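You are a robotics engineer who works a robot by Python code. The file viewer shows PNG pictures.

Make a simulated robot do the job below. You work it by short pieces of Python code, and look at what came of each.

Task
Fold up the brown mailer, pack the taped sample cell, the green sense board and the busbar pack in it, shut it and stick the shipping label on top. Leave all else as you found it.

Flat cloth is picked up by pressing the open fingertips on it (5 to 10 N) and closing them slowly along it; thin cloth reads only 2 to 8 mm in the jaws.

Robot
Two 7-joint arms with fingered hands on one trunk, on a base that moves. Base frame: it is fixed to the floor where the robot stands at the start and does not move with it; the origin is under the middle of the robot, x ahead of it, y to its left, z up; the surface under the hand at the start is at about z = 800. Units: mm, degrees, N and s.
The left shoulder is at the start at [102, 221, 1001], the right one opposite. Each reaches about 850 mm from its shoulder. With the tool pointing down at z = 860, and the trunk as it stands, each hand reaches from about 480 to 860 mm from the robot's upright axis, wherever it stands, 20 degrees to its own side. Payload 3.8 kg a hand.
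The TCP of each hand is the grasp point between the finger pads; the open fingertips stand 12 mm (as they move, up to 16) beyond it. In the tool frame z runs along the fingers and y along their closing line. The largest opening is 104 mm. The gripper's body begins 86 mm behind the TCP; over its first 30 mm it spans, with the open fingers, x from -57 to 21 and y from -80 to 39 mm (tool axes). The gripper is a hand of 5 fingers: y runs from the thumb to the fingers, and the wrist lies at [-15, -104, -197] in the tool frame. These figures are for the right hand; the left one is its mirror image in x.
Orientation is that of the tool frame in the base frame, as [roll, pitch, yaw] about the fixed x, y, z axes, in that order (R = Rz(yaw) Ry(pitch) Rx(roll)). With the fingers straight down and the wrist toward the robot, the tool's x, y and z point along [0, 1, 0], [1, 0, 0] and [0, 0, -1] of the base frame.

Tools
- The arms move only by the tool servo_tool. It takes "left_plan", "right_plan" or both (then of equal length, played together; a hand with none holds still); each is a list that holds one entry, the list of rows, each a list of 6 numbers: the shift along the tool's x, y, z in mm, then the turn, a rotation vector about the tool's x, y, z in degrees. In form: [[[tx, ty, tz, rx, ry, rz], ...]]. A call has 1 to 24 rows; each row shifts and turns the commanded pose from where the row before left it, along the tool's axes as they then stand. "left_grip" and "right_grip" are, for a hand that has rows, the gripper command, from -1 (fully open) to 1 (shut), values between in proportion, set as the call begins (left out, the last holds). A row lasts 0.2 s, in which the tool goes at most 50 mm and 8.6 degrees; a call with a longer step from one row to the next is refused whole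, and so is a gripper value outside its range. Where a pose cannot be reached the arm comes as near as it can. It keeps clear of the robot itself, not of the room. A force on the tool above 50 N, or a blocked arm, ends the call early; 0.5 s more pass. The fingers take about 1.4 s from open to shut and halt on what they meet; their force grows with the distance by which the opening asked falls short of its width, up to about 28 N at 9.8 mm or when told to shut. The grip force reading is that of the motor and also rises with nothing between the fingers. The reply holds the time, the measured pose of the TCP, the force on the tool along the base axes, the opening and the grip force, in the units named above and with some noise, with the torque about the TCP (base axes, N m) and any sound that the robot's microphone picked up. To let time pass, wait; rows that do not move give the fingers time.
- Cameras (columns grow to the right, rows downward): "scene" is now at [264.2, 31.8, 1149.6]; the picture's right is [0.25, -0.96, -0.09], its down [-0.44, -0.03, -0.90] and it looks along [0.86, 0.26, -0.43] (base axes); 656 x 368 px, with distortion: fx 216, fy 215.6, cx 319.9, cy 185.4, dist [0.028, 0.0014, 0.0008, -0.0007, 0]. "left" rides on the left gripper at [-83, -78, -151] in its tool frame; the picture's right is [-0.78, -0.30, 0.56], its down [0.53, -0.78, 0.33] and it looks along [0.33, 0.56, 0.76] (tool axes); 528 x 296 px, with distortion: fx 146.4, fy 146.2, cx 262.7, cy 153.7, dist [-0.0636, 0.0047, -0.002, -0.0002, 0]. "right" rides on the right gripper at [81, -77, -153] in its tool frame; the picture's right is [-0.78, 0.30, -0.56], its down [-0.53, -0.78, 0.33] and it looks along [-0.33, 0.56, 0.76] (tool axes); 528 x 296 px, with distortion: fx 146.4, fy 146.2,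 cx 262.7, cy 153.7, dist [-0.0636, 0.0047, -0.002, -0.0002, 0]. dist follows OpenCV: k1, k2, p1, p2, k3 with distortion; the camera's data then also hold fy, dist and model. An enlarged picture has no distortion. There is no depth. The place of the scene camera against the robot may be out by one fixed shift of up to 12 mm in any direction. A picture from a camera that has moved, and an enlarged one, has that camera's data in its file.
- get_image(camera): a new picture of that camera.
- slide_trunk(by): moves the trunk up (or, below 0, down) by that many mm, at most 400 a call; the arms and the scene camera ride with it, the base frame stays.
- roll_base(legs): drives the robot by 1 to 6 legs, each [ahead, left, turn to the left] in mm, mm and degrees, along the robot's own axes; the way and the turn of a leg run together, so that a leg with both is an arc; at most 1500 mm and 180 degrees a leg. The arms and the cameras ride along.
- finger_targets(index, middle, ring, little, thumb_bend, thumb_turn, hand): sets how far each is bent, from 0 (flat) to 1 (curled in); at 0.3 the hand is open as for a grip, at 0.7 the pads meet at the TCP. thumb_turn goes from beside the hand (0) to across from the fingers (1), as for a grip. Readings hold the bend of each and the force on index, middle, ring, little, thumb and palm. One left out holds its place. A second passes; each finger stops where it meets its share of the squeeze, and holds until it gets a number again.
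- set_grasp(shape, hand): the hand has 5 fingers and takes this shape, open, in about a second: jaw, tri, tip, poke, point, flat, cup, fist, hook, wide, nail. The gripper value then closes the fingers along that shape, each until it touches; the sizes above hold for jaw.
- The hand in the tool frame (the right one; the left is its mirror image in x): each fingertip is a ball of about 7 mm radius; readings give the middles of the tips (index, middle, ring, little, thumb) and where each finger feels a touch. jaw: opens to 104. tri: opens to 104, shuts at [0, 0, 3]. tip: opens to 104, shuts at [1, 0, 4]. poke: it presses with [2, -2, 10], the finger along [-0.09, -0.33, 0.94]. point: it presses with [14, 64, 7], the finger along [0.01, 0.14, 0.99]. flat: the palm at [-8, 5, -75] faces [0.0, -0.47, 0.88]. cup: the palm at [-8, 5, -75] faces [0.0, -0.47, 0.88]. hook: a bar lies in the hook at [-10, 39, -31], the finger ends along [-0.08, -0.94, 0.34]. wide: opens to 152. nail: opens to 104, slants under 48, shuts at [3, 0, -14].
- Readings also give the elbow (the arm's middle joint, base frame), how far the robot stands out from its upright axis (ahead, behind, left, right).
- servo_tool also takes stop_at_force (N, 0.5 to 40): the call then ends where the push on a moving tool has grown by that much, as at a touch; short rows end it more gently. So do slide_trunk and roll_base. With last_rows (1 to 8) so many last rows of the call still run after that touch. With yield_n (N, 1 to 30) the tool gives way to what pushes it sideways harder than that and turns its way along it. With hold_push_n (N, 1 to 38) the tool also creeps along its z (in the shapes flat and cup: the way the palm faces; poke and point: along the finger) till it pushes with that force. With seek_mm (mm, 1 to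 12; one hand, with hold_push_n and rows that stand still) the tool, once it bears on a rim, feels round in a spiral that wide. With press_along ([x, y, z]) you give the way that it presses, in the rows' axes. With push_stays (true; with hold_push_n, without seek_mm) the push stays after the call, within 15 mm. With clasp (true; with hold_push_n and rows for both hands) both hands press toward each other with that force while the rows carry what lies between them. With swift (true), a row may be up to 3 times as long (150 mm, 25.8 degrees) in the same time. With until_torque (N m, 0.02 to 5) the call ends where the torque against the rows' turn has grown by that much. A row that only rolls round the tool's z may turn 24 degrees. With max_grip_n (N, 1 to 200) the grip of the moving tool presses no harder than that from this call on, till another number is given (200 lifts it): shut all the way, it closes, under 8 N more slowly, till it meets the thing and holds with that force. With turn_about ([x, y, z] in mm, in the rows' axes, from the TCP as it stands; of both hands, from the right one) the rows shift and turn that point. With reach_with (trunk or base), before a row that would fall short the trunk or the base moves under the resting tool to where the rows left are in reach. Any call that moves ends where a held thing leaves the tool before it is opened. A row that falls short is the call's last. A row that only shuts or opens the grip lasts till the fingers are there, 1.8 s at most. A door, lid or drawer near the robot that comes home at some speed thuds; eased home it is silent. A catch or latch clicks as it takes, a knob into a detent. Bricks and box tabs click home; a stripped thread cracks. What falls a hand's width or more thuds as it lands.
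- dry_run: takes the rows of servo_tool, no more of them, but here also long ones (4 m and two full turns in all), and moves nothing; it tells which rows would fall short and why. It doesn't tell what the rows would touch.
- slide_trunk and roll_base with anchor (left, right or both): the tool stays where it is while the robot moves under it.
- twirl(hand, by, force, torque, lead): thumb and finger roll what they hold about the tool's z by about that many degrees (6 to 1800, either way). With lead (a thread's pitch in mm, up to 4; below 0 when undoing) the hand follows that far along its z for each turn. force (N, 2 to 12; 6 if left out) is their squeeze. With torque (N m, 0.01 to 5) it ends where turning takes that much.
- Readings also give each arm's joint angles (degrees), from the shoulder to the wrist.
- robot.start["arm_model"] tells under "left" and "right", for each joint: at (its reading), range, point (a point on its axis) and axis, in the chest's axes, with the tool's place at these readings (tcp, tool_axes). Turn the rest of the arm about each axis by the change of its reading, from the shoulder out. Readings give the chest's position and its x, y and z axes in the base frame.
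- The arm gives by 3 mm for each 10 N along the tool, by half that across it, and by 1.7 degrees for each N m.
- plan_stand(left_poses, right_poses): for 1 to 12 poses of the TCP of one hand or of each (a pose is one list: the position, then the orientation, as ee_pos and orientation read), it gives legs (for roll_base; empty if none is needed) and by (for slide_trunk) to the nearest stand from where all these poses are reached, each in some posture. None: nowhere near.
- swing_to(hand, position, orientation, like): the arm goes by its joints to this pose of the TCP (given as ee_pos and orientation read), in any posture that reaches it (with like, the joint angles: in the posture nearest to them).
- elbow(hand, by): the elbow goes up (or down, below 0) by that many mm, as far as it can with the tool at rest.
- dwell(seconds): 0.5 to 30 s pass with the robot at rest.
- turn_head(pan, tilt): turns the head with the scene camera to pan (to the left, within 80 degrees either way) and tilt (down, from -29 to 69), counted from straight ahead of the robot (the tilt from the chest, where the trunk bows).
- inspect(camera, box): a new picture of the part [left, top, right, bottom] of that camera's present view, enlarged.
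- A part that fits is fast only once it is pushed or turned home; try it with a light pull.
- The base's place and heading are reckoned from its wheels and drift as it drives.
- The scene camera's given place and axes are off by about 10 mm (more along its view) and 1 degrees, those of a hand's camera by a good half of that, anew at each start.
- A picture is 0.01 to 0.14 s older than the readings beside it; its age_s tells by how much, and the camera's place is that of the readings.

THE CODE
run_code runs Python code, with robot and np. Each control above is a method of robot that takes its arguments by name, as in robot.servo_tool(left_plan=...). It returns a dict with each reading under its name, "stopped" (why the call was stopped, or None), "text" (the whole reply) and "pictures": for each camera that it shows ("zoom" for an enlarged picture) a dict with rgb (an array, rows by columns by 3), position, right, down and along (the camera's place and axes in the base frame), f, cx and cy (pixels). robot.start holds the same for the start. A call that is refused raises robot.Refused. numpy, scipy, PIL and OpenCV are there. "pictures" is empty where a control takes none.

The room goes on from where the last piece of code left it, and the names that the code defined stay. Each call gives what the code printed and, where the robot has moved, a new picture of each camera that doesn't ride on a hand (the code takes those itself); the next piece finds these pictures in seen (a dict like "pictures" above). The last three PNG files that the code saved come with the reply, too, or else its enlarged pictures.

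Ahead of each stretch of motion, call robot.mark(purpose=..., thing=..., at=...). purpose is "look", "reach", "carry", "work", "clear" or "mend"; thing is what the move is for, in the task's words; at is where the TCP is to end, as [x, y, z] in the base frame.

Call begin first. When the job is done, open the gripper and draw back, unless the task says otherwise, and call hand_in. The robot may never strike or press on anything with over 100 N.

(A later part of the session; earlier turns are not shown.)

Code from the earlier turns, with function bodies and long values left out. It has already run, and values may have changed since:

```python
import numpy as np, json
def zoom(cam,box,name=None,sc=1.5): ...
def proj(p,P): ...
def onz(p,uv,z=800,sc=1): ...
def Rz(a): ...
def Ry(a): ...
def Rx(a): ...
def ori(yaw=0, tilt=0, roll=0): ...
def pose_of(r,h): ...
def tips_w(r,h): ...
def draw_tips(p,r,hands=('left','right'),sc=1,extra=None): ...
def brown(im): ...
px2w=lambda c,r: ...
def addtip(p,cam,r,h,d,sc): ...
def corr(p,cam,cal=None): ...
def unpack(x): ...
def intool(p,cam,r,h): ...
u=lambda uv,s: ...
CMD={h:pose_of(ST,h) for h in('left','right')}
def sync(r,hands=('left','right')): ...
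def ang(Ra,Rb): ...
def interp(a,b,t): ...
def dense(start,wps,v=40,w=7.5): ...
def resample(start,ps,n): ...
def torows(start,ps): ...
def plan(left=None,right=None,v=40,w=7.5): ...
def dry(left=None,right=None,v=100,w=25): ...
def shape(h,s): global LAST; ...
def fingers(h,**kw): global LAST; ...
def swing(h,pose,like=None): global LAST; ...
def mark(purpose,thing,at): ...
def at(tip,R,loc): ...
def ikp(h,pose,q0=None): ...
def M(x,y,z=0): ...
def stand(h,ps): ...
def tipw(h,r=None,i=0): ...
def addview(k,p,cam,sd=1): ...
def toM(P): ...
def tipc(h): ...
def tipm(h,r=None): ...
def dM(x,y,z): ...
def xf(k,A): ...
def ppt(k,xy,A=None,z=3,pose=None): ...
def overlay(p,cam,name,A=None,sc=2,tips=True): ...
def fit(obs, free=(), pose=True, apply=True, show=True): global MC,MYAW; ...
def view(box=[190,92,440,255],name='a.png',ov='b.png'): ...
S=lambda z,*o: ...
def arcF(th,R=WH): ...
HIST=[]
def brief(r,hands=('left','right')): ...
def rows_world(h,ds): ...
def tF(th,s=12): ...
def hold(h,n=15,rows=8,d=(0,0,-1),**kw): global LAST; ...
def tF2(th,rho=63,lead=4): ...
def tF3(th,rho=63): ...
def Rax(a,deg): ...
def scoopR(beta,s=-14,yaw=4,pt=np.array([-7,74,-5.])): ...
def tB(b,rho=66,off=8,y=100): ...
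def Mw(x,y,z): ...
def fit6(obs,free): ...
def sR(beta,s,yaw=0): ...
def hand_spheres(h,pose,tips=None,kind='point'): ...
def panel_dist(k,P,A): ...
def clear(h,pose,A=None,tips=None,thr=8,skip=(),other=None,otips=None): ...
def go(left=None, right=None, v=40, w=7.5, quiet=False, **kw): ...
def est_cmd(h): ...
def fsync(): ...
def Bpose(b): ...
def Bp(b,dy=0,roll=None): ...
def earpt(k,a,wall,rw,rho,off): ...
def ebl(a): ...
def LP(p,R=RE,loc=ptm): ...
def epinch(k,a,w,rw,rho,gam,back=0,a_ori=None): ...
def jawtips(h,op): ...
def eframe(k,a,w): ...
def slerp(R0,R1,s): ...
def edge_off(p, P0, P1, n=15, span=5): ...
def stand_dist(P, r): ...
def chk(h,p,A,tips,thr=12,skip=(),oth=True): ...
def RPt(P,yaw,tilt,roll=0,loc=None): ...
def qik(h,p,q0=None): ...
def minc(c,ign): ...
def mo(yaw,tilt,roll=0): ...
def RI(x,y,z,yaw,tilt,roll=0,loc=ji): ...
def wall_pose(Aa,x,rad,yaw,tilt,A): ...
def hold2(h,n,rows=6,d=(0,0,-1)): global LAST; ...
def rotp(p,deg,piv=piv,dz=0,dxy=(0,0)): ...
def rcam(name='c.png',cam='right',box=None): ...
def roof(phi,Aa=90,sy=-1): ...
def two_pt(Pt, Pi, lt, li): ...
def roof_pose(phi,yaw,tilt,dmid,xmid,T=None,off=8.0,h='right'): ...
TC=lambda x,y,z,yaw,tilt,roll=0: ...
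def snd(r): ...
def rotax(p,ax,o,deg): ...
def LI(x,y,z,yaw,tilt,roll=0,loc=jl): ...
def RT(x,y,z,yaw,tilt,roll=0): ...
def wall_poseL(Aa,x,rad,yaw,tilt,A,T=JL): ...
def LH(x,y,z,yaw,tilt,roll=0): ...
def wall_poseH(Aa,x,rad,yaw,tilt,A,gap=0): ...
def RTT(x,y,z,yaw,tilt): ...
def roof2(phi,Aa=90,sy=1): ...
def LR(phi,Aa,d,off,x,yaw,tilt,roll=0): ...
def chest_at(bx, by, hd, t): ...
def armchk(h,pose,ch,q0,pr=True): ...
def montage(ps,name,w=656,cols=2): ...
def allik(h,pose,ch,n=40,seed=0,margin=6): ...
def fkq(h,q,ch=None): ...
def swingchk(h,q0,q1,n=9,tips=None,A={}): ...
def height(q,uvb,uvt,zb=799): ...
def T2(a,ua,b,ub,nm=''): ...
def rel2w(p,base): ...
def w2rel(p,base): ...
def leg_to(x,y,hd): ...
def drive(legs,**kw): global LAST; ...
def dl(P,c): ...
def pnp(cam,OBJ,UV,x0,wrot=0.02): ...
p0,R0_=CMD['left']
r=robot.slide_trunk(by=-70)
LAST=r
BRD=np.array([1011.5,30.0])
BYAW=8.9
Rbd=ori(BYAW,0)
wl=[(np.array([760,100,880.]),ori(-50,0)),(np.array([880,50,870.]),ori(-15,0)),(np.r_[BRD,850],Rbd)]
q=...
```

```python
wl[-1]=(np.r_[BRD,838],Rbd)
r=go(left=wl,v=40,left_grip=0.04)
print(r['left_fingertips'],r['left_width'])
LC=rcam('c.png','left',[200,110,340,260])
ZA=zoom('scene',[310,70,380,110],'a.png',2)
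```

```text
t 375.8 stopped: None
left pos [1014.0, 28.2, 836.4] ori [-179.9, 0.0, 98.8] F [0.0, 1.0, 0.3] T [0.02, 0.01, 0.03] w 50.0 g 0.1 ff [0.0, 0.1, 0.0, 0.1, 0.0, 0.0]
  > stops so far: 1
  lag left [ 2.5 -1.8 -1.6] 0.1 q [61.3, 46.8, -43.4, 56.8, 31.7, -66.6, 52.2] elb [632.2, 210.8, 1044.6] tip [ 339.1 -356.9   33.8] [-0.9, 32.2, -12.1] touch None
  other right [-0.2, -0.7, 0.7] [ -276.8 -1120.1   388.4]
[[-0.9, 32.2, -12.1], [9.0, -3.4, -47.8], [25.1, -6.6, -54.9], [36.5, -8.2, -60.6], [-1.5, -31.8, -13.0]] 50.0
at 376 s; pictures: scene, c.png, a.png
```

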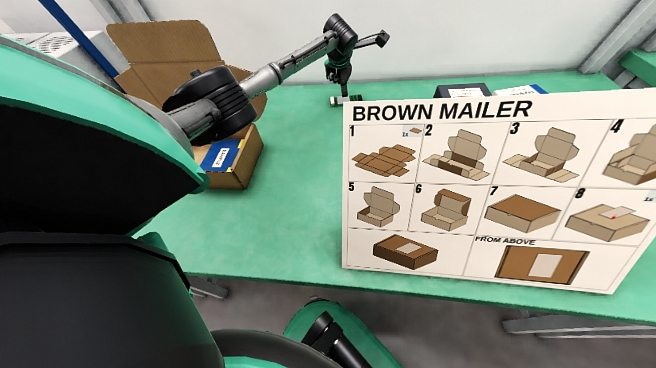

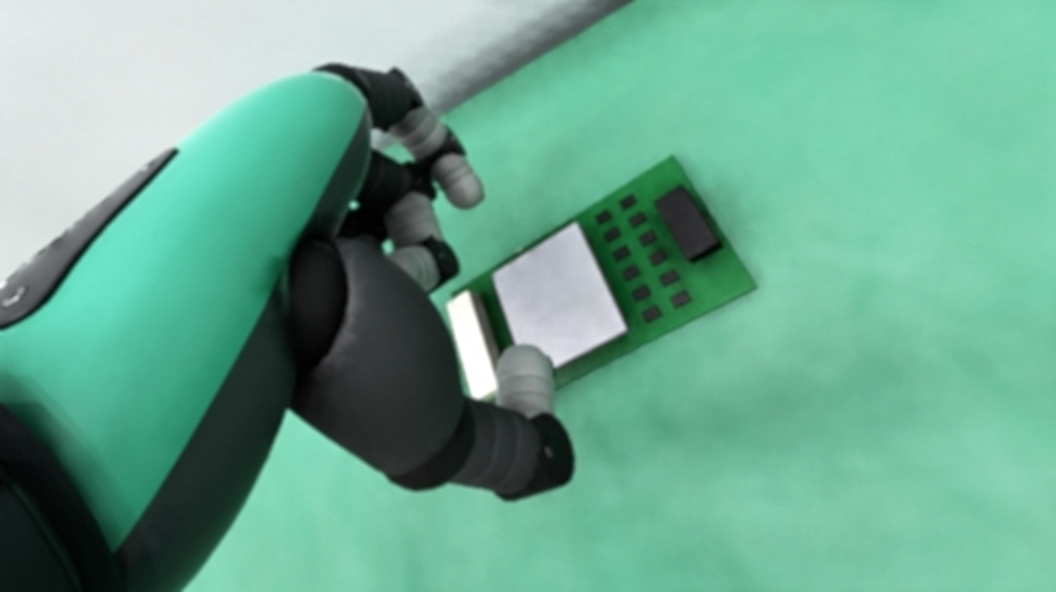

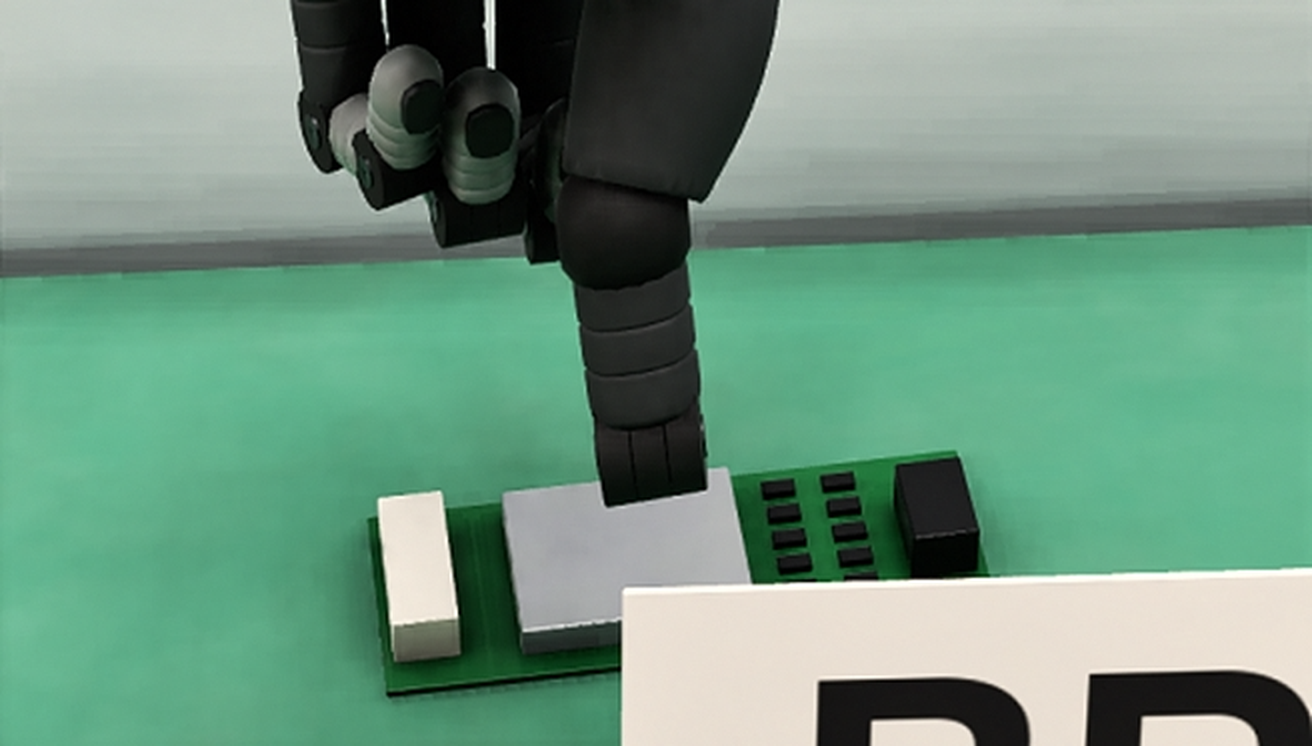

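```python
a=corr(ZA,'scene');b=corr(LC,'left')
for nm,ua,ub in [('FR',(958,452),(673,155)),('sFL',(503,492),(492,272)),('sFR',(725,467),(578,222)),('cFR',(441,491),(467,291))]: T2(a,ua,b,ub,nm)
print('left only pcb',np.round([onz(b,uv,800.6,2) for uv in [(673,155),(758,287)]],1),'shield',np.round([onz(b,uv,804.7,2) for uv in [(492,272),(578,222),(628,329)]],1))
print('scene only',np.round([onz(a,uv,800.6,2) for uv in [(368,518),(387,692),(958,452)]],1),np.round([onz(a,uv,804.7,2) for uv in [(503,492),(522,629),(725,467)]],1))
T_=tips_w(LAST,'left');print(T_[[0,4]],proj(b,T_[[0,4]])*2+.5)
```

```text
FR [1046.7  -27.7  801.2] [array([-1.9, -0.5]), array([ 1. , -0.2])]
sFL [1029.8   54.6  805.6] [array([-0.4, -0.4]), array([0.3, 0. ])]
sFR [1035.3   13.7  805.9] [array([0.6, 0.3]), array([-0.3,  0. ])]
cFR [1024.8   65.5  809.2] [array([-0.5, -0.5]), array([0.3, 0. ])]
left only pcb [[1047.2  -26.9  800.6]
 [ 994.1  -35.9  800.6]] shield [[1030.2   55.4  804.7]
 [1035.7   13.9  804.7]
 [ 993.     7.   804.7]]
scene only [[1029.8   79.9  800.6]
 [ 976.    71.2  800.6]
 [1047.3  -28.4  800.6]] [[1030.9   54.6  804.7]
 [ 988.2   47.8  804.7]
 [1037.5   14.   804.7]]
[[1046.    32.2  848.4]
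 [ 982.8   21.9  849.5]] [[466.8 182.8]
 [529.5 365.4]]
at 376 s; pictures: none, as the robot has not moved
```

```python
sync(LAST,('left',));Rbd=ori(8.6,0)
r=go(left=[(np.array([1011.4,29,818.]),Rbd)],v=7,left_grip=-0.2,quiet=True);print(r['left_ee_pos'],r['left_width'],r['left_fingertips'],r['left_contact_force'])
r=go(left=[(np.array([1011.4,29,797.]),Rbd)],v=2.5,stop_at_force=3)
print(r['left_fingertips'],r['left_width'])
LC=rcam('c.png','left',[225,130,325,230])
```

```text
[1008.0, 27.6, 820.5] 62.1 [[0.2, 37.8, -3.0], [9.0, -3.4, -47.8], [25.1, -6.6, -54.9], [36.5, -8.2, -60.6], [0.0, -38.5, -3.9]] [0.1, 0.1, 0.2]
t 379.0 stopped: stopped in row 9 (left hand): the force on the tool changed by as much as was asked; the commanded pose now lies on the row's line, as far along as the tool got
left pos [1008.8, 28.1, 804.6] ori [-179.9, 0.0, 98.8] F [0.2, -0.2, 1.2] T [0.0, 0.0, -0.01] w 62.1 g 0.0 ff [0.3, 0.1, 0.0, 0.0, 0.6, 0.1]
  > stops so far: 1
  lag left [-2.6 -0.9  0. ] 0.2 q [58.7, 45.5, -43.6, 55.1, 30.4, -63.3, 53.8] elb [628.6, 203.0, 1030.8] tip [ 333.9 -357.     2. ] [0.2, 37.8, -3.0] touch [None, None, None, None, [3.8, -39.3, 5.1]]
  other right [-0.2, 0.8, -0.4] [ -277.  -1120.2   388.2]
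[[0.2, 37.8, -3.0], [9.0, -3.4, -47.8], [25.1, -6.6, -54.9], [36.5, -8.2, -60.6], [0.0, -38.5, -3.9]] 62.1
at 379 s; pictures: scene, c.png
```

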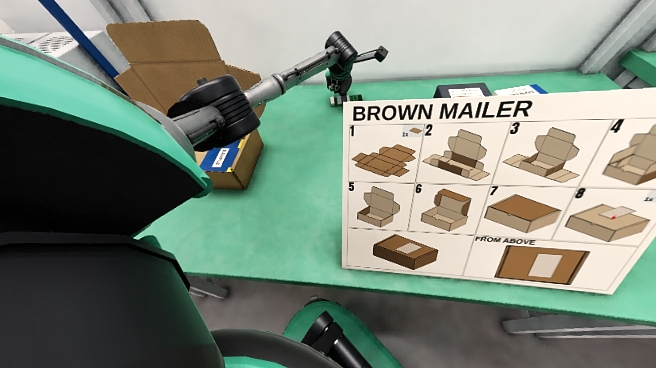

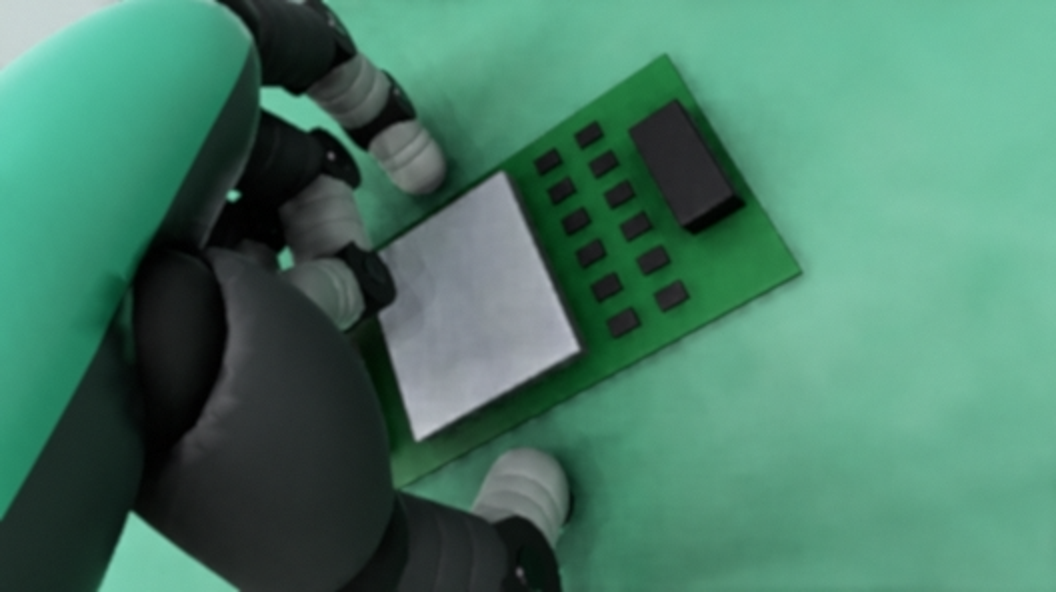

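```python
p0,R0_=CMD['left']
r=go(left=[(p0+[1.5,0.3,0.5],R0_),(p0+[2.8,0.5,0],R0_),(p0+[2.8,0.5,-2],R0_),(p0+[2.8,0.5,-5],R0_)],v=2.2,left_grip=0.02,quiet=True);print(r['left_ee_pos'],r['left_width'],r['left_fingertips'],r['left_contact_force'])
p0,R0_=CMD['left']
r=go(left=[(p0+[0,0,-9],R0_)],v=2,stop_at_force=3)
print(r['left_fingertips'],r['left_width'])
LC=rcam('c.png','left',[225,130,325,230])
```

```text
[1011.2, 28.7, 800.8] 50.6 [[0.4, 33.7, -11.2], [9.0, -3.4, -47.8], [25.1, -7.3, -56.0], [35.6, -7.5, -62.4], [-2.0, -34.4, -13.1]] [-0.1, 0.0, -0.2]
t 381.8 stopped: stopped in row 5 (left hand): the force on the tool changed by as much as was asked; the commanded pose now lies on the row's line, as far along as the tool got
left pos [1011.0, 29.0, 797.3] ori [-180.0, 0.0, 98.8] F [0.0, -0.8, 2.4] T [0.02, -0.01, -0.01] w 50.7 g 0.1 ff [1.3, 0.0, 0.0, 0.0, 0.7, 0.1]
  > stops so far: 1
  lag left [-3.2 -0.5  0. ] 0.2 q [58.7, 44.5, -43.6, 53.0, 30.0, -61.7, 53.5] elb [626.9, 199.8, 1031.5] tip [ 336.1 -356.1   -5.2] [0.6, 32.1, -11.7] touch [[-4.6, 30.5, -3.6], None, None, None, [3.2, -28.5, -3.1]]
  other right [0.1, 0.1, -0.4] [ -277.  -1120.1   388.2]
[[0.6, 32.1, -11.7], [9.0, -3.4, -47.8], [24.8, -7.3, -55.4], [35.6, -7.5, -62.4], [-0.3, -34.1, -11.9]] 50.7
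at 382 s; pictures: scene, c.png
```

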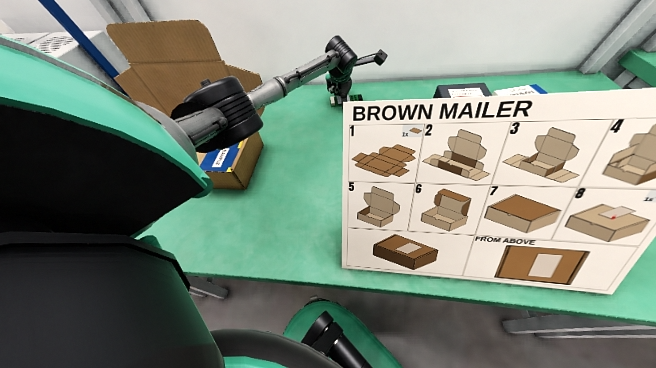

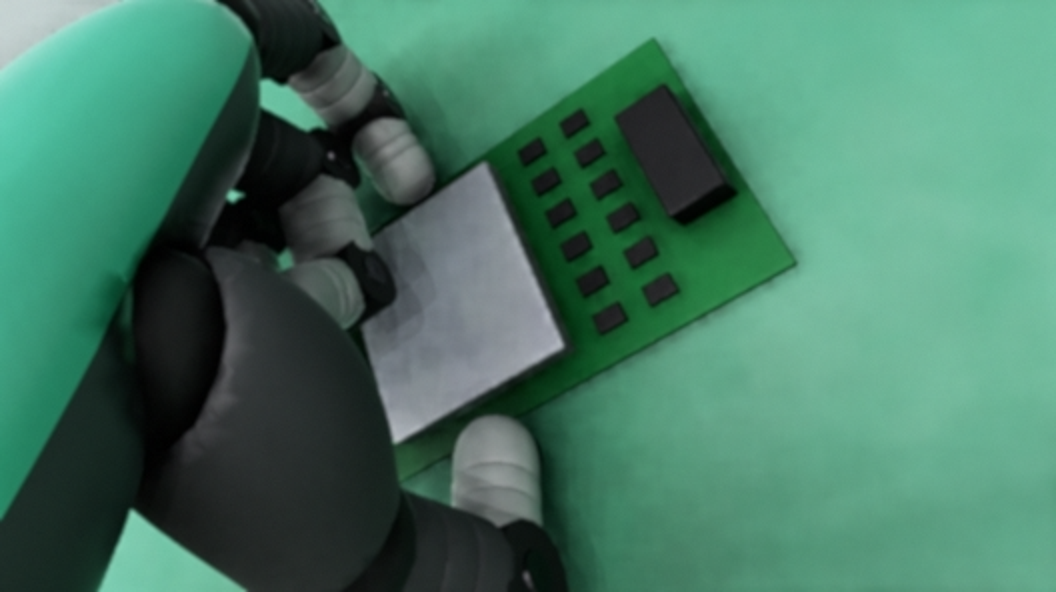

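```python
r=robot.servo_tool(left_plan=[[[0]*6]*6],left_grip=1,max_grip_n=6,hold_push_n=3);LAST=r;HIST.append(r);brief(r,('left',));print(r['left_fingertips'],r.get('left_touch'))
LC=rcam('c.png','left',[225,130,325,230])
ZA=zoom('scene',[310,70,380,110],'a.png',2)
```

```text
t 383.3 stopped: None
left pos [1010.4, 26.6, 795.0] ori [-180.0, 0.0, 98.9] F [0.0, 0.0, 2.7] T [0.03, -0.03, 0.02] w 49.6 g 5.8 ff [4.9, 0.0, 0.0, 0.0, 4.8, 0.0]
  > stops so far: 1
[[-1.2, 31.0, -12.9], [9.1, -4.4, -55.6], [24.8, -7.2, -63.4], [36.4, -6.8, -69.1], [-1.0, -31.1, -13.0]] [[3.3, 27.9, -5.9], None, None, None, [2.5, -26.2, -4.7]]
at 383 s; pictures: scene, c.png, a.png
```

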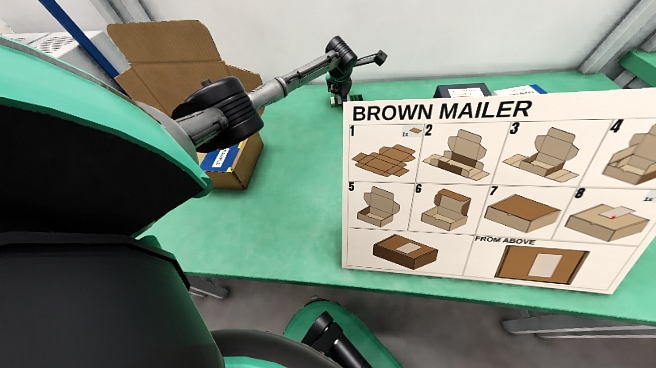

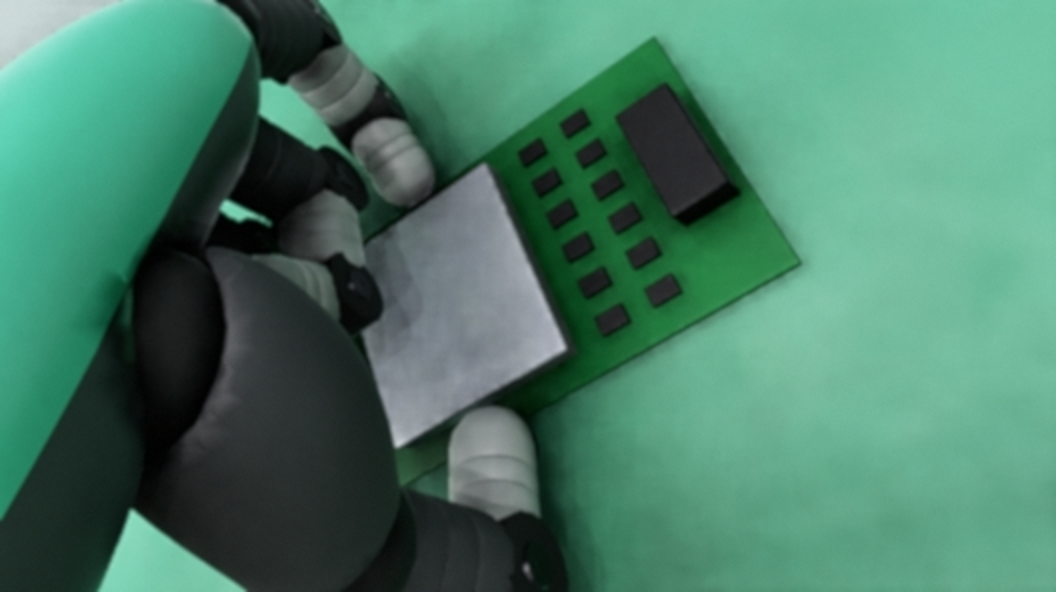

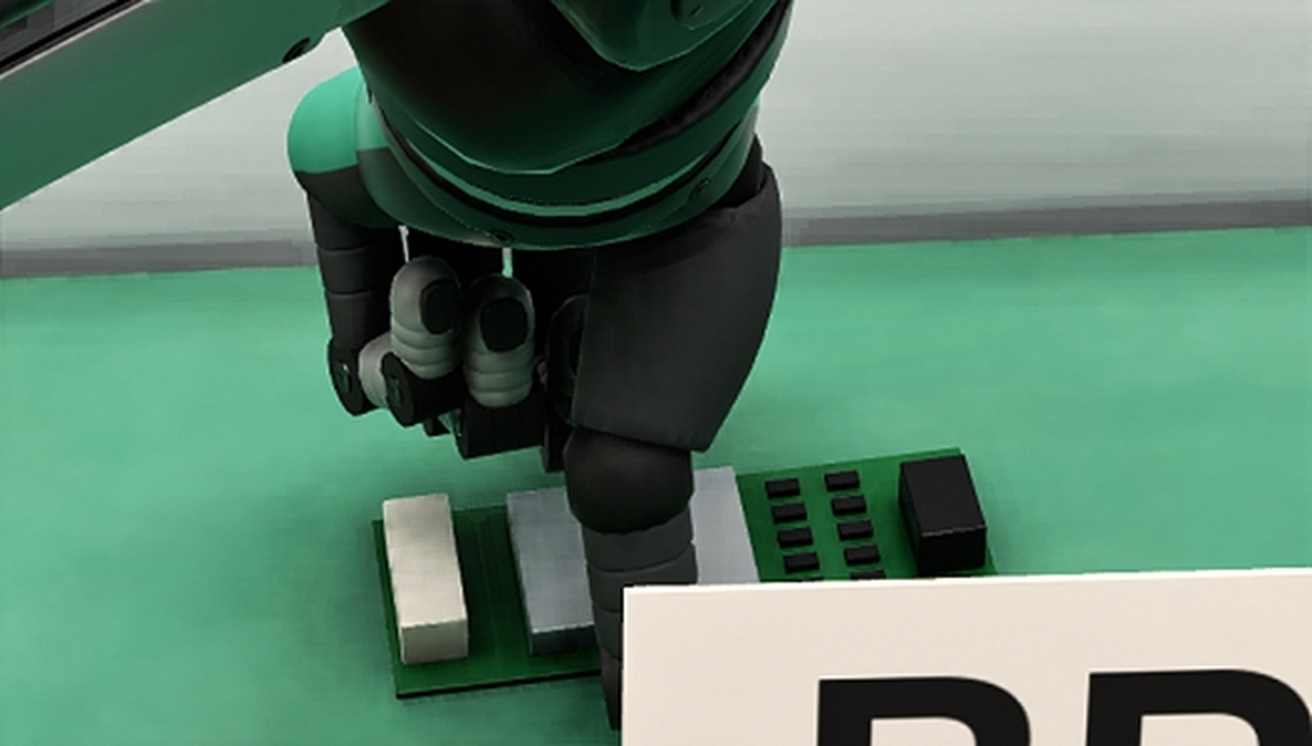

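```python
sync(LAST,('left',));p0,R0_=CMD['left']
mark('carry','green sense board',M(5,60,5))
r=go(left=[(p0+[0,0,4],R0_),(p0+[0,0,18],R0_)],v=5)
print(r['left_fingertips'],r['left_width'])
LC=rcam('c.png','left',[225,130,325,230])
ZA=zoom('scene',[310,70,380,110],'a.png',2)
```

```text
t 384.6 stopped: stopped in row 4 (left hand): the held thing left the tool; the commanded pose is now the measured one
left pos [1011.9, 28.4, 806.1] ori [-179.9, 0.0, 98.8] F [-0.1, 0.6, -0.5] T [0.02, 0.01, -0.02] w 32.1 g 0.0 ff [0.1, 0.0, 0.0, 0.0, 0.0, 0.0]
  > stops so far: 1
  lag left [0. 0. 0.] 0.0 q [59.2, 44.8, -43.1, 54.0, 30.1, -63.2, 53.1] elb [629.9, 201.5, 1034.9] tip [ 337.  -356.7    3.5] [-1.7, 20.0, -13.6] touch None
  other right [0.1, -0.8, 0.7] [ -276.7 -1120.2   388.3]
Traceback (most recent call last):
  File "code186", line 3, in <module>
    r=go(left=[(p0+[0,0,4],R0_),(p0+[0,0,18],R0_)],v=5)
  File "code74", line 14, in go
    if s and 'stop_at_force' not in kw: raise RuntimeError(s)
                                        ^^^^^^^^^^^^^^^^^^^^^
RuntimeError: stopped in row 4 (left hand): the held thing left the tool; the commanded pose is now the measured one
at 385 s; pictures: scene
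```

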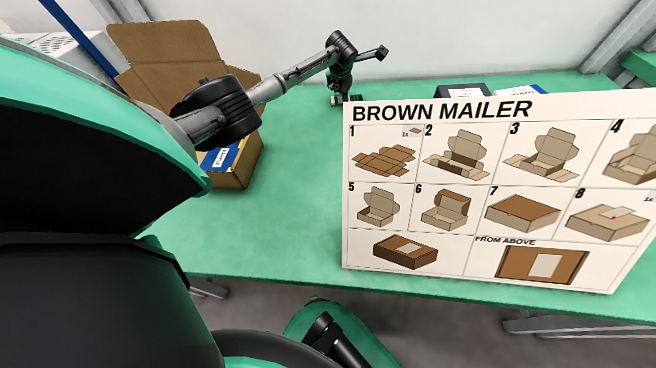

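```python
r=LAST;print(r['text'])
LC=rcam('c.png','left',[225,130,325,230])
ZA=zoom('scene',[310,70,380,110],'a.png',2)
b=corr(LC,'left')
```

```text
clock: 384.6
left_ee_pos: [1011.9, 28.4, 806.1]
left_orientation: [-179.9, 0.0, 98.8]
left_contact_force: [-0.1, 0.6, -0.5]
left_torque: [0.02, 0.01, -0.02]
left_width: 32.1
left_gripper_force: 0.0
left_shape: nail
left_bend: [0.71, 0.93, 0.95, 0.96, 0.45, 1.0]
left_finger forces: [0.1, 0.0, 0.0, 0.0, 0.0, 0.0]
left_fingertips: [[-1.7, 20.0, -13.6], [8.7, -4.8, -47.8], [24.9, -7.2, -55.8], [36.5, -8.2, -62.4], [-2.0, -25.2, -15.4]]
left_joint angles: [59.2, 44.8, -43.1, 54.0, 30.1, -63.2, 53.1]
left_elbow: [629.9, 201.5, 1034.9]
right_ee_pos: [402.9, -712.0, 1158.2]
right_orientation: [148.3, -13.8, 57.7]
right_contact_force: [0.1, -0.8, 0.7]
right_torque: [-0.03, 0.0, -0.02]
right_width: 34.2
right_gripper_force: 0.0
right_shape: fingers
right_bend: [0.76, 0.76, 0.76, 0.76, 0.41, 0.98]
right_finger forces: [0.0, 0.0, 0.0, 0.0, 0.1, 0.0]
right_fingertips: [[4.9, -5.9, -5.3], [-10.0, -4.7, -6.9], [-26.2, -4.8, -11.5], [-36.8, -3.0, -19.5], [0.6, -54.0, 2.2]]
right_joint angles: [53.4, 67.7, -11.7, 86.9, 79.8, -54.9, 5.4]
right_elbow: [7.1, -456.8, 1093.9]
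left joints allow a turn about the tool's z of: [60.0, -40.0]
trunk travel left (down, up): [-231.0, 225.0]
robot x, y, heading: [191.4, 21.3, -38.0]
stands out: [694.0, 361.0, 570.0, 553.0]
chest position: [196.3, 15.1, 1158.3]
chest axes: [[0.7809, -0.6101, -0.1341], [0.6157, 0.788, 0.0], [0.1056, -0.0826, 0.991]]
head pan, tilt: [45.0, 47.9]
stops so far: 1
stopped in row 4 (left hand): the held thing left the tool; the commanded pose is now the measured one
at 386 s; pictures: c.png, a.png
```

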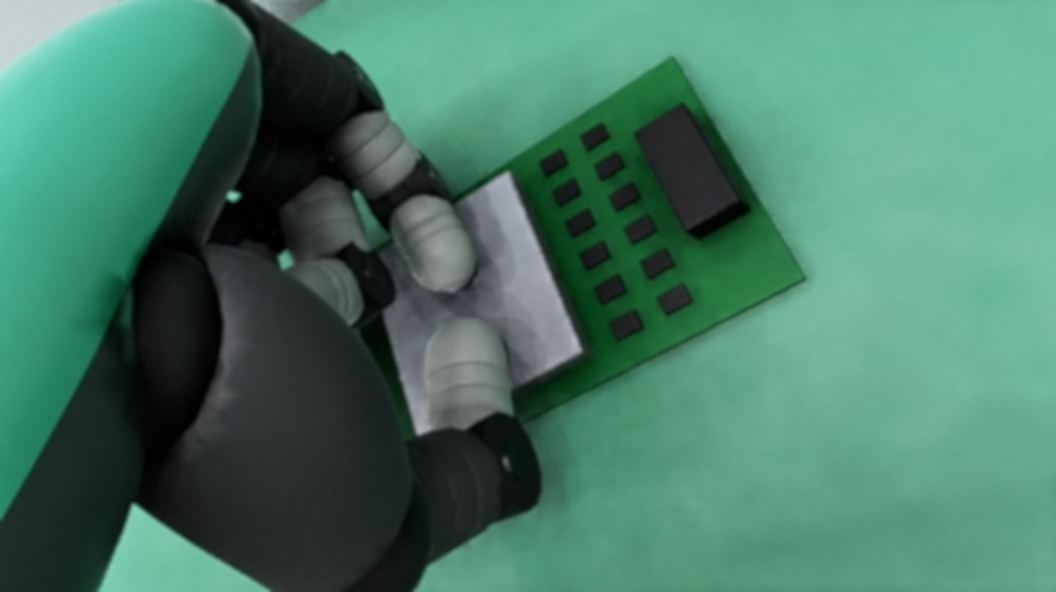

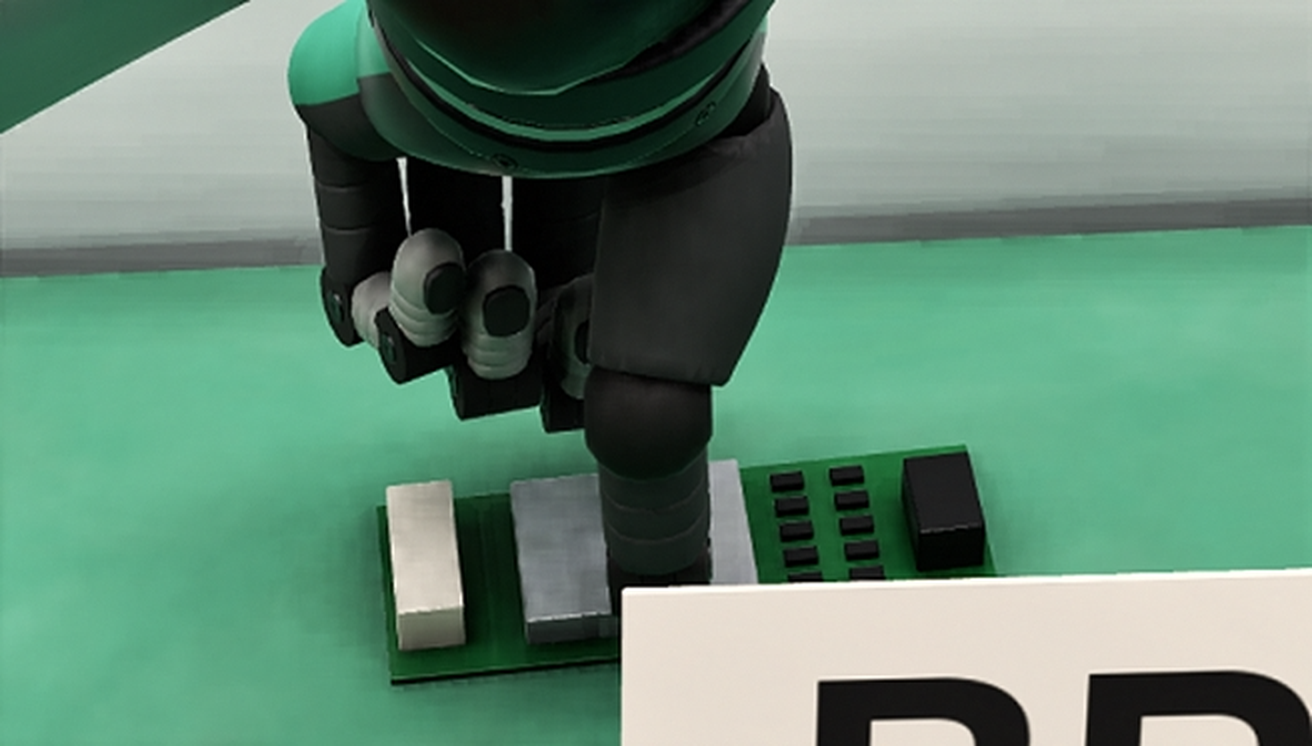

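```python
print('pcb',np.round([onz(b,uv,800.6,2) for uv in [(672,57),(806,279)]],1),'shield',np.round([onz(b,uv,804.7,2) for uv in [(509,171),(583,351)]],1))
a=corr(ZA,'scene');print(np.round([onz(a,uv,804.7,2) for uv in [(511,480),(527,620),(736,459)]],1))
mark('mend','green sense board',(1013,30,812))
p0,R0_=CMD['left']
r=go(left=[(p0+[1,1.5,17],R0_)],v=17,left_grip=-0.2,quiet=True,retry=True)
shape('left','tri');print(LAST['left_ee_pos'])
```

```text
pcb [[1049.5  -28.3  800.6]
 [ 996.   -36.4  800.6]] shield [[1038.9   13.2  804.7]
 [ 995.8    6.8  804.7]]
[[1034.4   53.3  804.7]
 [ 990.6   47.1  804.7]
 [1039.7   12.1  804.7]]
left tri [[-7.5, 56.8, 2.0], [8.6, 53.1, 4.3], [25.1, -7.1, -54.7], [36.5, -8.2, -62.4], [-0.9, -58.3, 2.0]] [0.32, 0.34, 0.95, 0.96, 0.33, 0.98]
[1012.6, 29.9, 823.4]
at 388 s; pictures: scene
```

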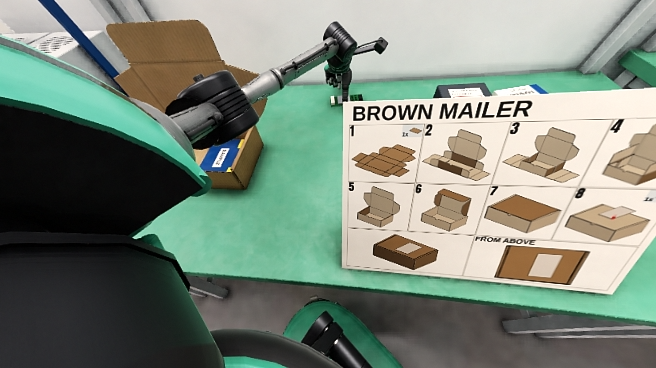

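```python
sync(LAST,('left',));Rbd=ori(8.4,0)
r=go(left=[(np.array([1014.2,29.5,822.]),Rbd),(np.array([1014.2,29.5,820.]),Rbd),(np.array([1014.2,29.5,818.]),Rbd)],v=1.6,left_grip=-0.04,quiet=True);print(r['left_ee_pos'],r['left_width'],r['left_fingertips'],r['left_contact_force'])
r=go(left=[(np.array([1014.2,29.5,805.]),Rbd)],v=2,stop_at_force=2.5)
print(r['left_fingertips'],r['left_width'])
LC=rcam('c.png','left',[225,130,325,230])
```

```text
[1013.9, 29.0, 820.7] 52.2 [[-8.5, 33.3, 4.1], [8.9, 32.5, 3.6], [24.5, -7.6, -56.2], [36.5, -8.2, -62.4], [0.6, -33.1, 2.6]] [0.0, -0.1, 0.3]
t 391.5 stopped: stopped in row 6 (left hand): the force on the tool changed by as much as was asked; the commanded pose now lies on the row's line, as far along as the tool got
left pos [1011.9, 30.8, 811.2] ori [-180.0, -0.1, 98.4] F [-0.1, 0.3, 1.1] T [0.0, -0.04, 0.04] w 53.8 g 0.0 ff [1.5, 0.1, 0.1, 0.1, 0.0, 0.0]
  > stops so far: 1
  lag left [-2.3  1.3  0. ] 0.1 q [59.2, 45.3, -42.4, 54.4, 30.4, -63.3, 51.9] elb [631.9, 204.9, 1035.2] tip [ 337.  -354.6    8.7] [-8.9, 34.4, 3.8] touch [[-13.2, 36.3, 12.2], None, None, None, None]
  other right [0.4, -0.5, 0.5] [ -276.9 -1120.1   388.2]
[[-8.9, 34.4, 3.8], [9.3, 34.7, 4.4], [24.6, -7.3, -55.3], [36.5, -8.2, -62.4], [-0.5, -35.3, 2.5]] 53.8
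at 391 s; pictures: scene, c.png
```

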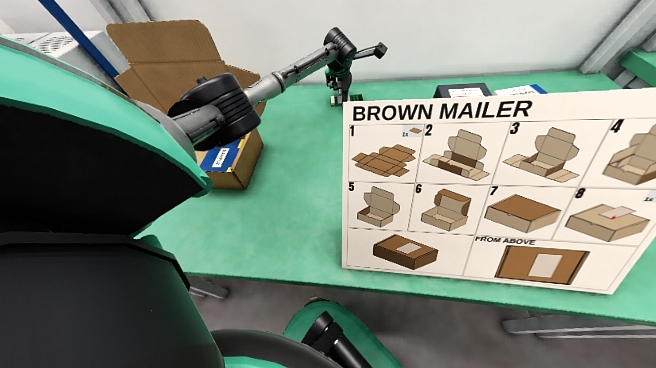

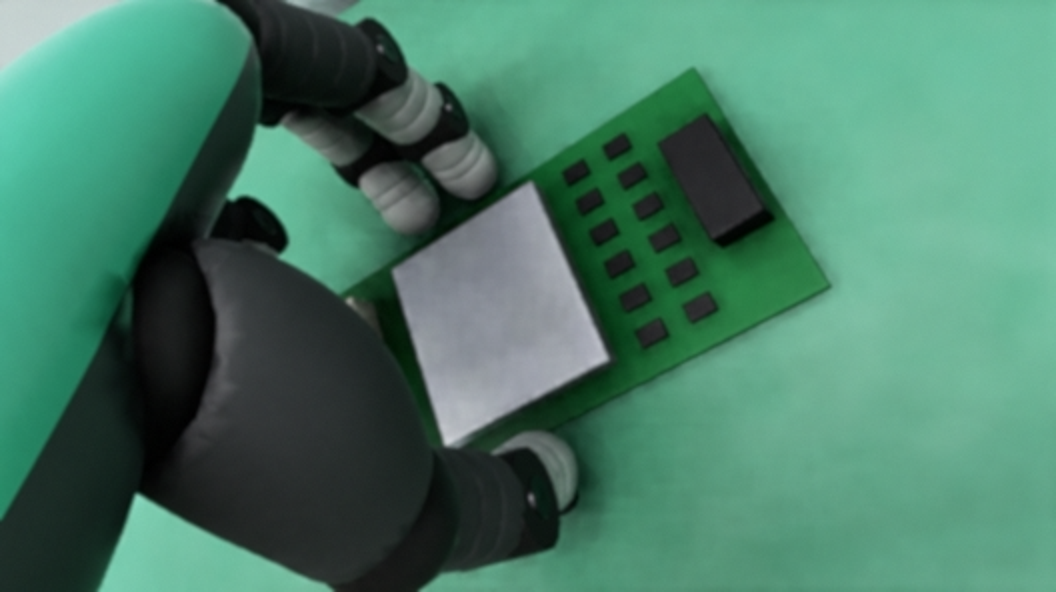

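```python
r=robot.servo_tool(left_plan=[[[0]*6]*8],left_grip=1,max_grip_n=10,hold_push_n=4);LAST=r;HIST.append(r);brief(r,('left',));print(r['left_fingertips'],r.get('left_touch'))
LC=rcam('c.png','left',[225,130,325,230])
```

```text
t 394.0 stopped: None
left pos [1011.5, 30.3, 811.4] ori [-180.0, -0.1, 98.5] F [-0.2, 0.9, 4.6] T [0.04, -0.05, 0.02] w 40.3 g 9.8 ff [4.4, 5.5, 0.1, 0.0, 9.9, 0.0]
  > stops so far: 1
[[-8.7, 26.3, 4.2], [9.5, 27.8, 3.7], [25.2, -5.8, -65.1], [36.7, -5.6, -70.1], [-0.2, -28.0, 3.1]] [[-10.3, 23.4, 7.1], [5.5, 26.3, 11.8], None, None, [0.0, -23.2, 5.5]]
at 394 s; pictures: scene, c.png
```

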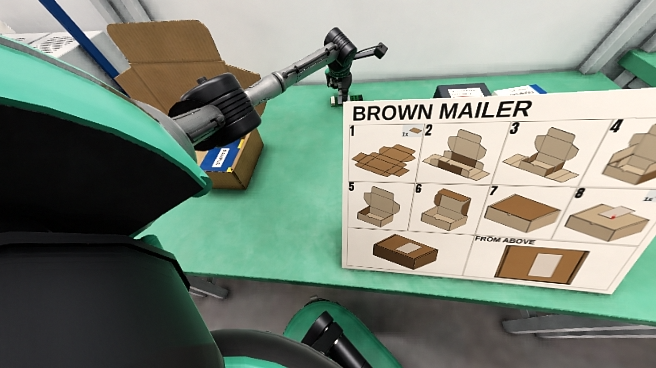

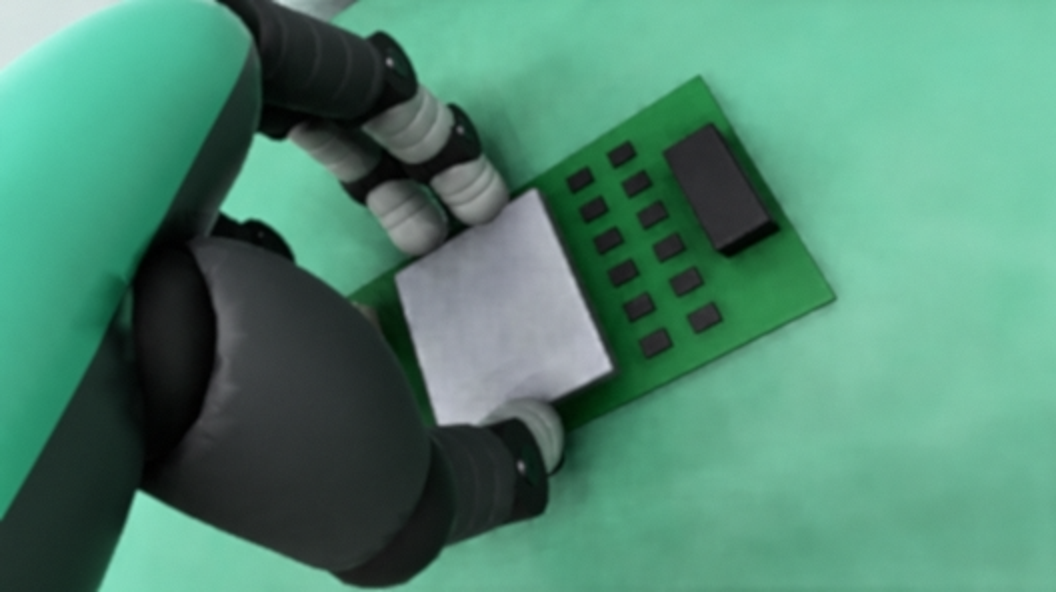

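```python
sync(LAST,('left',));p0,R0_=CMD['left']
mark('carry','green sense board',M(5,60,15))
r=go(left=[(p0+[0,0,5],R0_),(p0+[0,0,22],R0_)],v=5,stop_at_force=30)
print(r['left_fingertips'],r['left_width'])
LC=rcam('c.png','left',[225,130,325,230])
ZA=zoom('scene',[310,70,380,110],'a.png',2)
```

```text
t 395.4 stopped: None
left pos [1012.1, 30.8, 832.4] ori [-179.9, -0.1, 98.4] F [1.4, -1.1, -1.3] T [0.0, 0.04, 0.02] w 33.3 g 10.2 ff [1.4, 2.3, 0.0, 0.0, 3.7, 0.1]
  > stops so far: 1
  lag left [ 0.6  0.5 -1. ] 0.1 q [60.1, 46.2, -41.6, 56.4, 30.9, -65.9, 51.1] elb [630.5, 206.9, 1038.2] tip [ 337.2 -354.6   29.8] [-8.7, 21.3, 4.1] touch [[-11.7, 21.0, 11.3], [11.1, 22.0, 10.7], None, None, [4.6, -22.2, 10.9]]
  other right [-0.7, 0.5, -0.4] [ -277.7 -1120.1   389.9]
[[-8.7, 21.3, 4.1], [8.3, 23.5, 2.9], [25.7, -4.0, -66.6], [36.7, -5.6, -70.1], [0.4, -21.2, 2.5]] 33.3
at 395 s; pictures: scene, c.png, a.png
```

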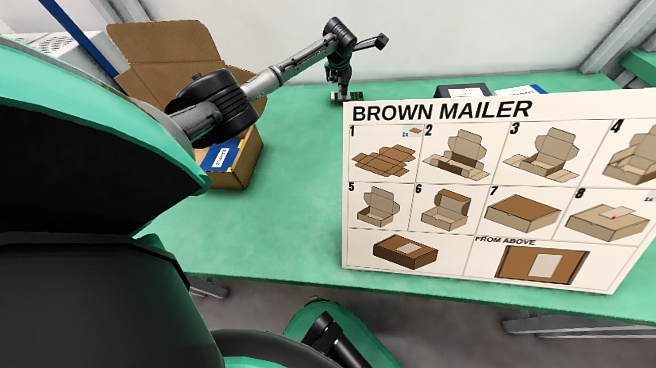

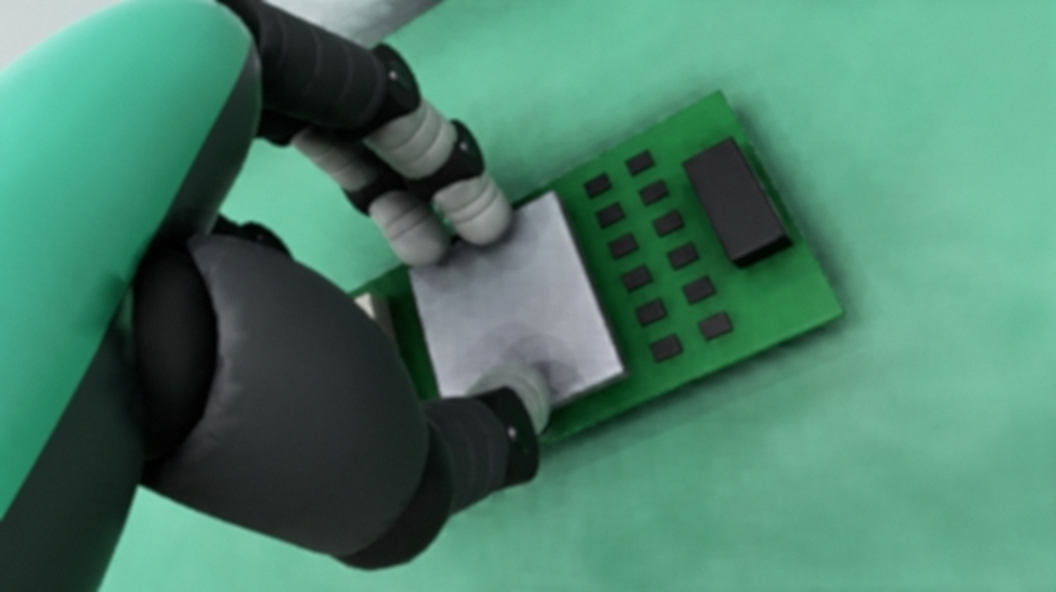

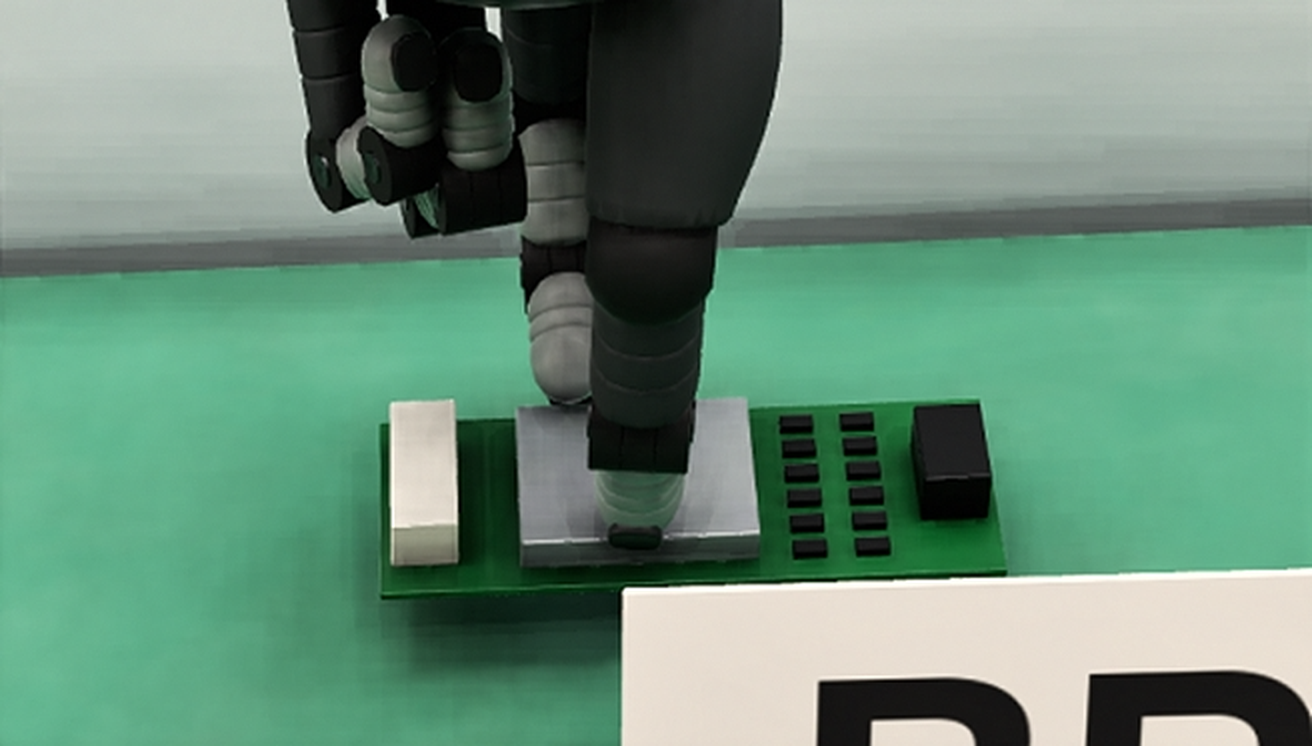

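```python
mark('mend','green sense board',(1008,68,812))
p0,R0_=CMD['left']
try: r=go(left=[(np.r_[p0[:2],816.5],R0_)],v=6)
except RuntimeError as e: print(e)
r=robot.servo_tool(left_plan=[[[0]*6]*2],left_grip=-0.1);LAST=r;HIST.append(r);brief(r,('left',));print(r['left_fingertips'])
LC=rcam('c.png','left',[215,130,325,240])
ZA=zoom('scene',[310,70,380,110],'a.png',2)
```

```text
t 396.4 stopped: None
left pos [1013.5, 28.8, 818.3] ori [179.9, 0.0, 98.3] F [0.6, 0.1, 2.4] T [0.01, -0.08, -0.01] w 32.8 g 10.3 ff [4.3, 2.4, 0.0, 0.0, 4.0, 0.1]
  > stops so far: 1
  lag left [ 2.  -1.5  1.8] 0.2 q [59.2, 45.4, -41.8, 55.1, 30.2, -64.0, 51.7] elb [631.1, 203.2, 1033.9] tip [ 338.6 -356.7   15.9] [-8.1, 20.5, 3.4] touch [[-10.0, 21.5, 11.1], [10.6, 21.5, 10.6], None, None, [5.2, -21.5, 9.3]]
  other right [-0.2, 0.1, 0.4] [ -278.2 -1120.2   389.9]
t 397.7 stopped: None
left pos [1011.7, 29.1, 814.6] ori [-179.9, -0.2, 98.3] F [-0.5, -0.9, 0.5] T [0.02, 0.0, 0.03] w 56.7 g 0.1 ff [0.0, 0.1, 0.0, 0.1, 0.0, 0.0]
  > stops so far: 1
[[-8.8, 36.1, 3.8], [7.5, 35.1, 3.3], [24.3, -7.3, -55.4], [37.0, -7.9, -62.0], [-0.5, -37.0, 2.3]]
at 398 s; pictures: scene, c.png, a.png
```

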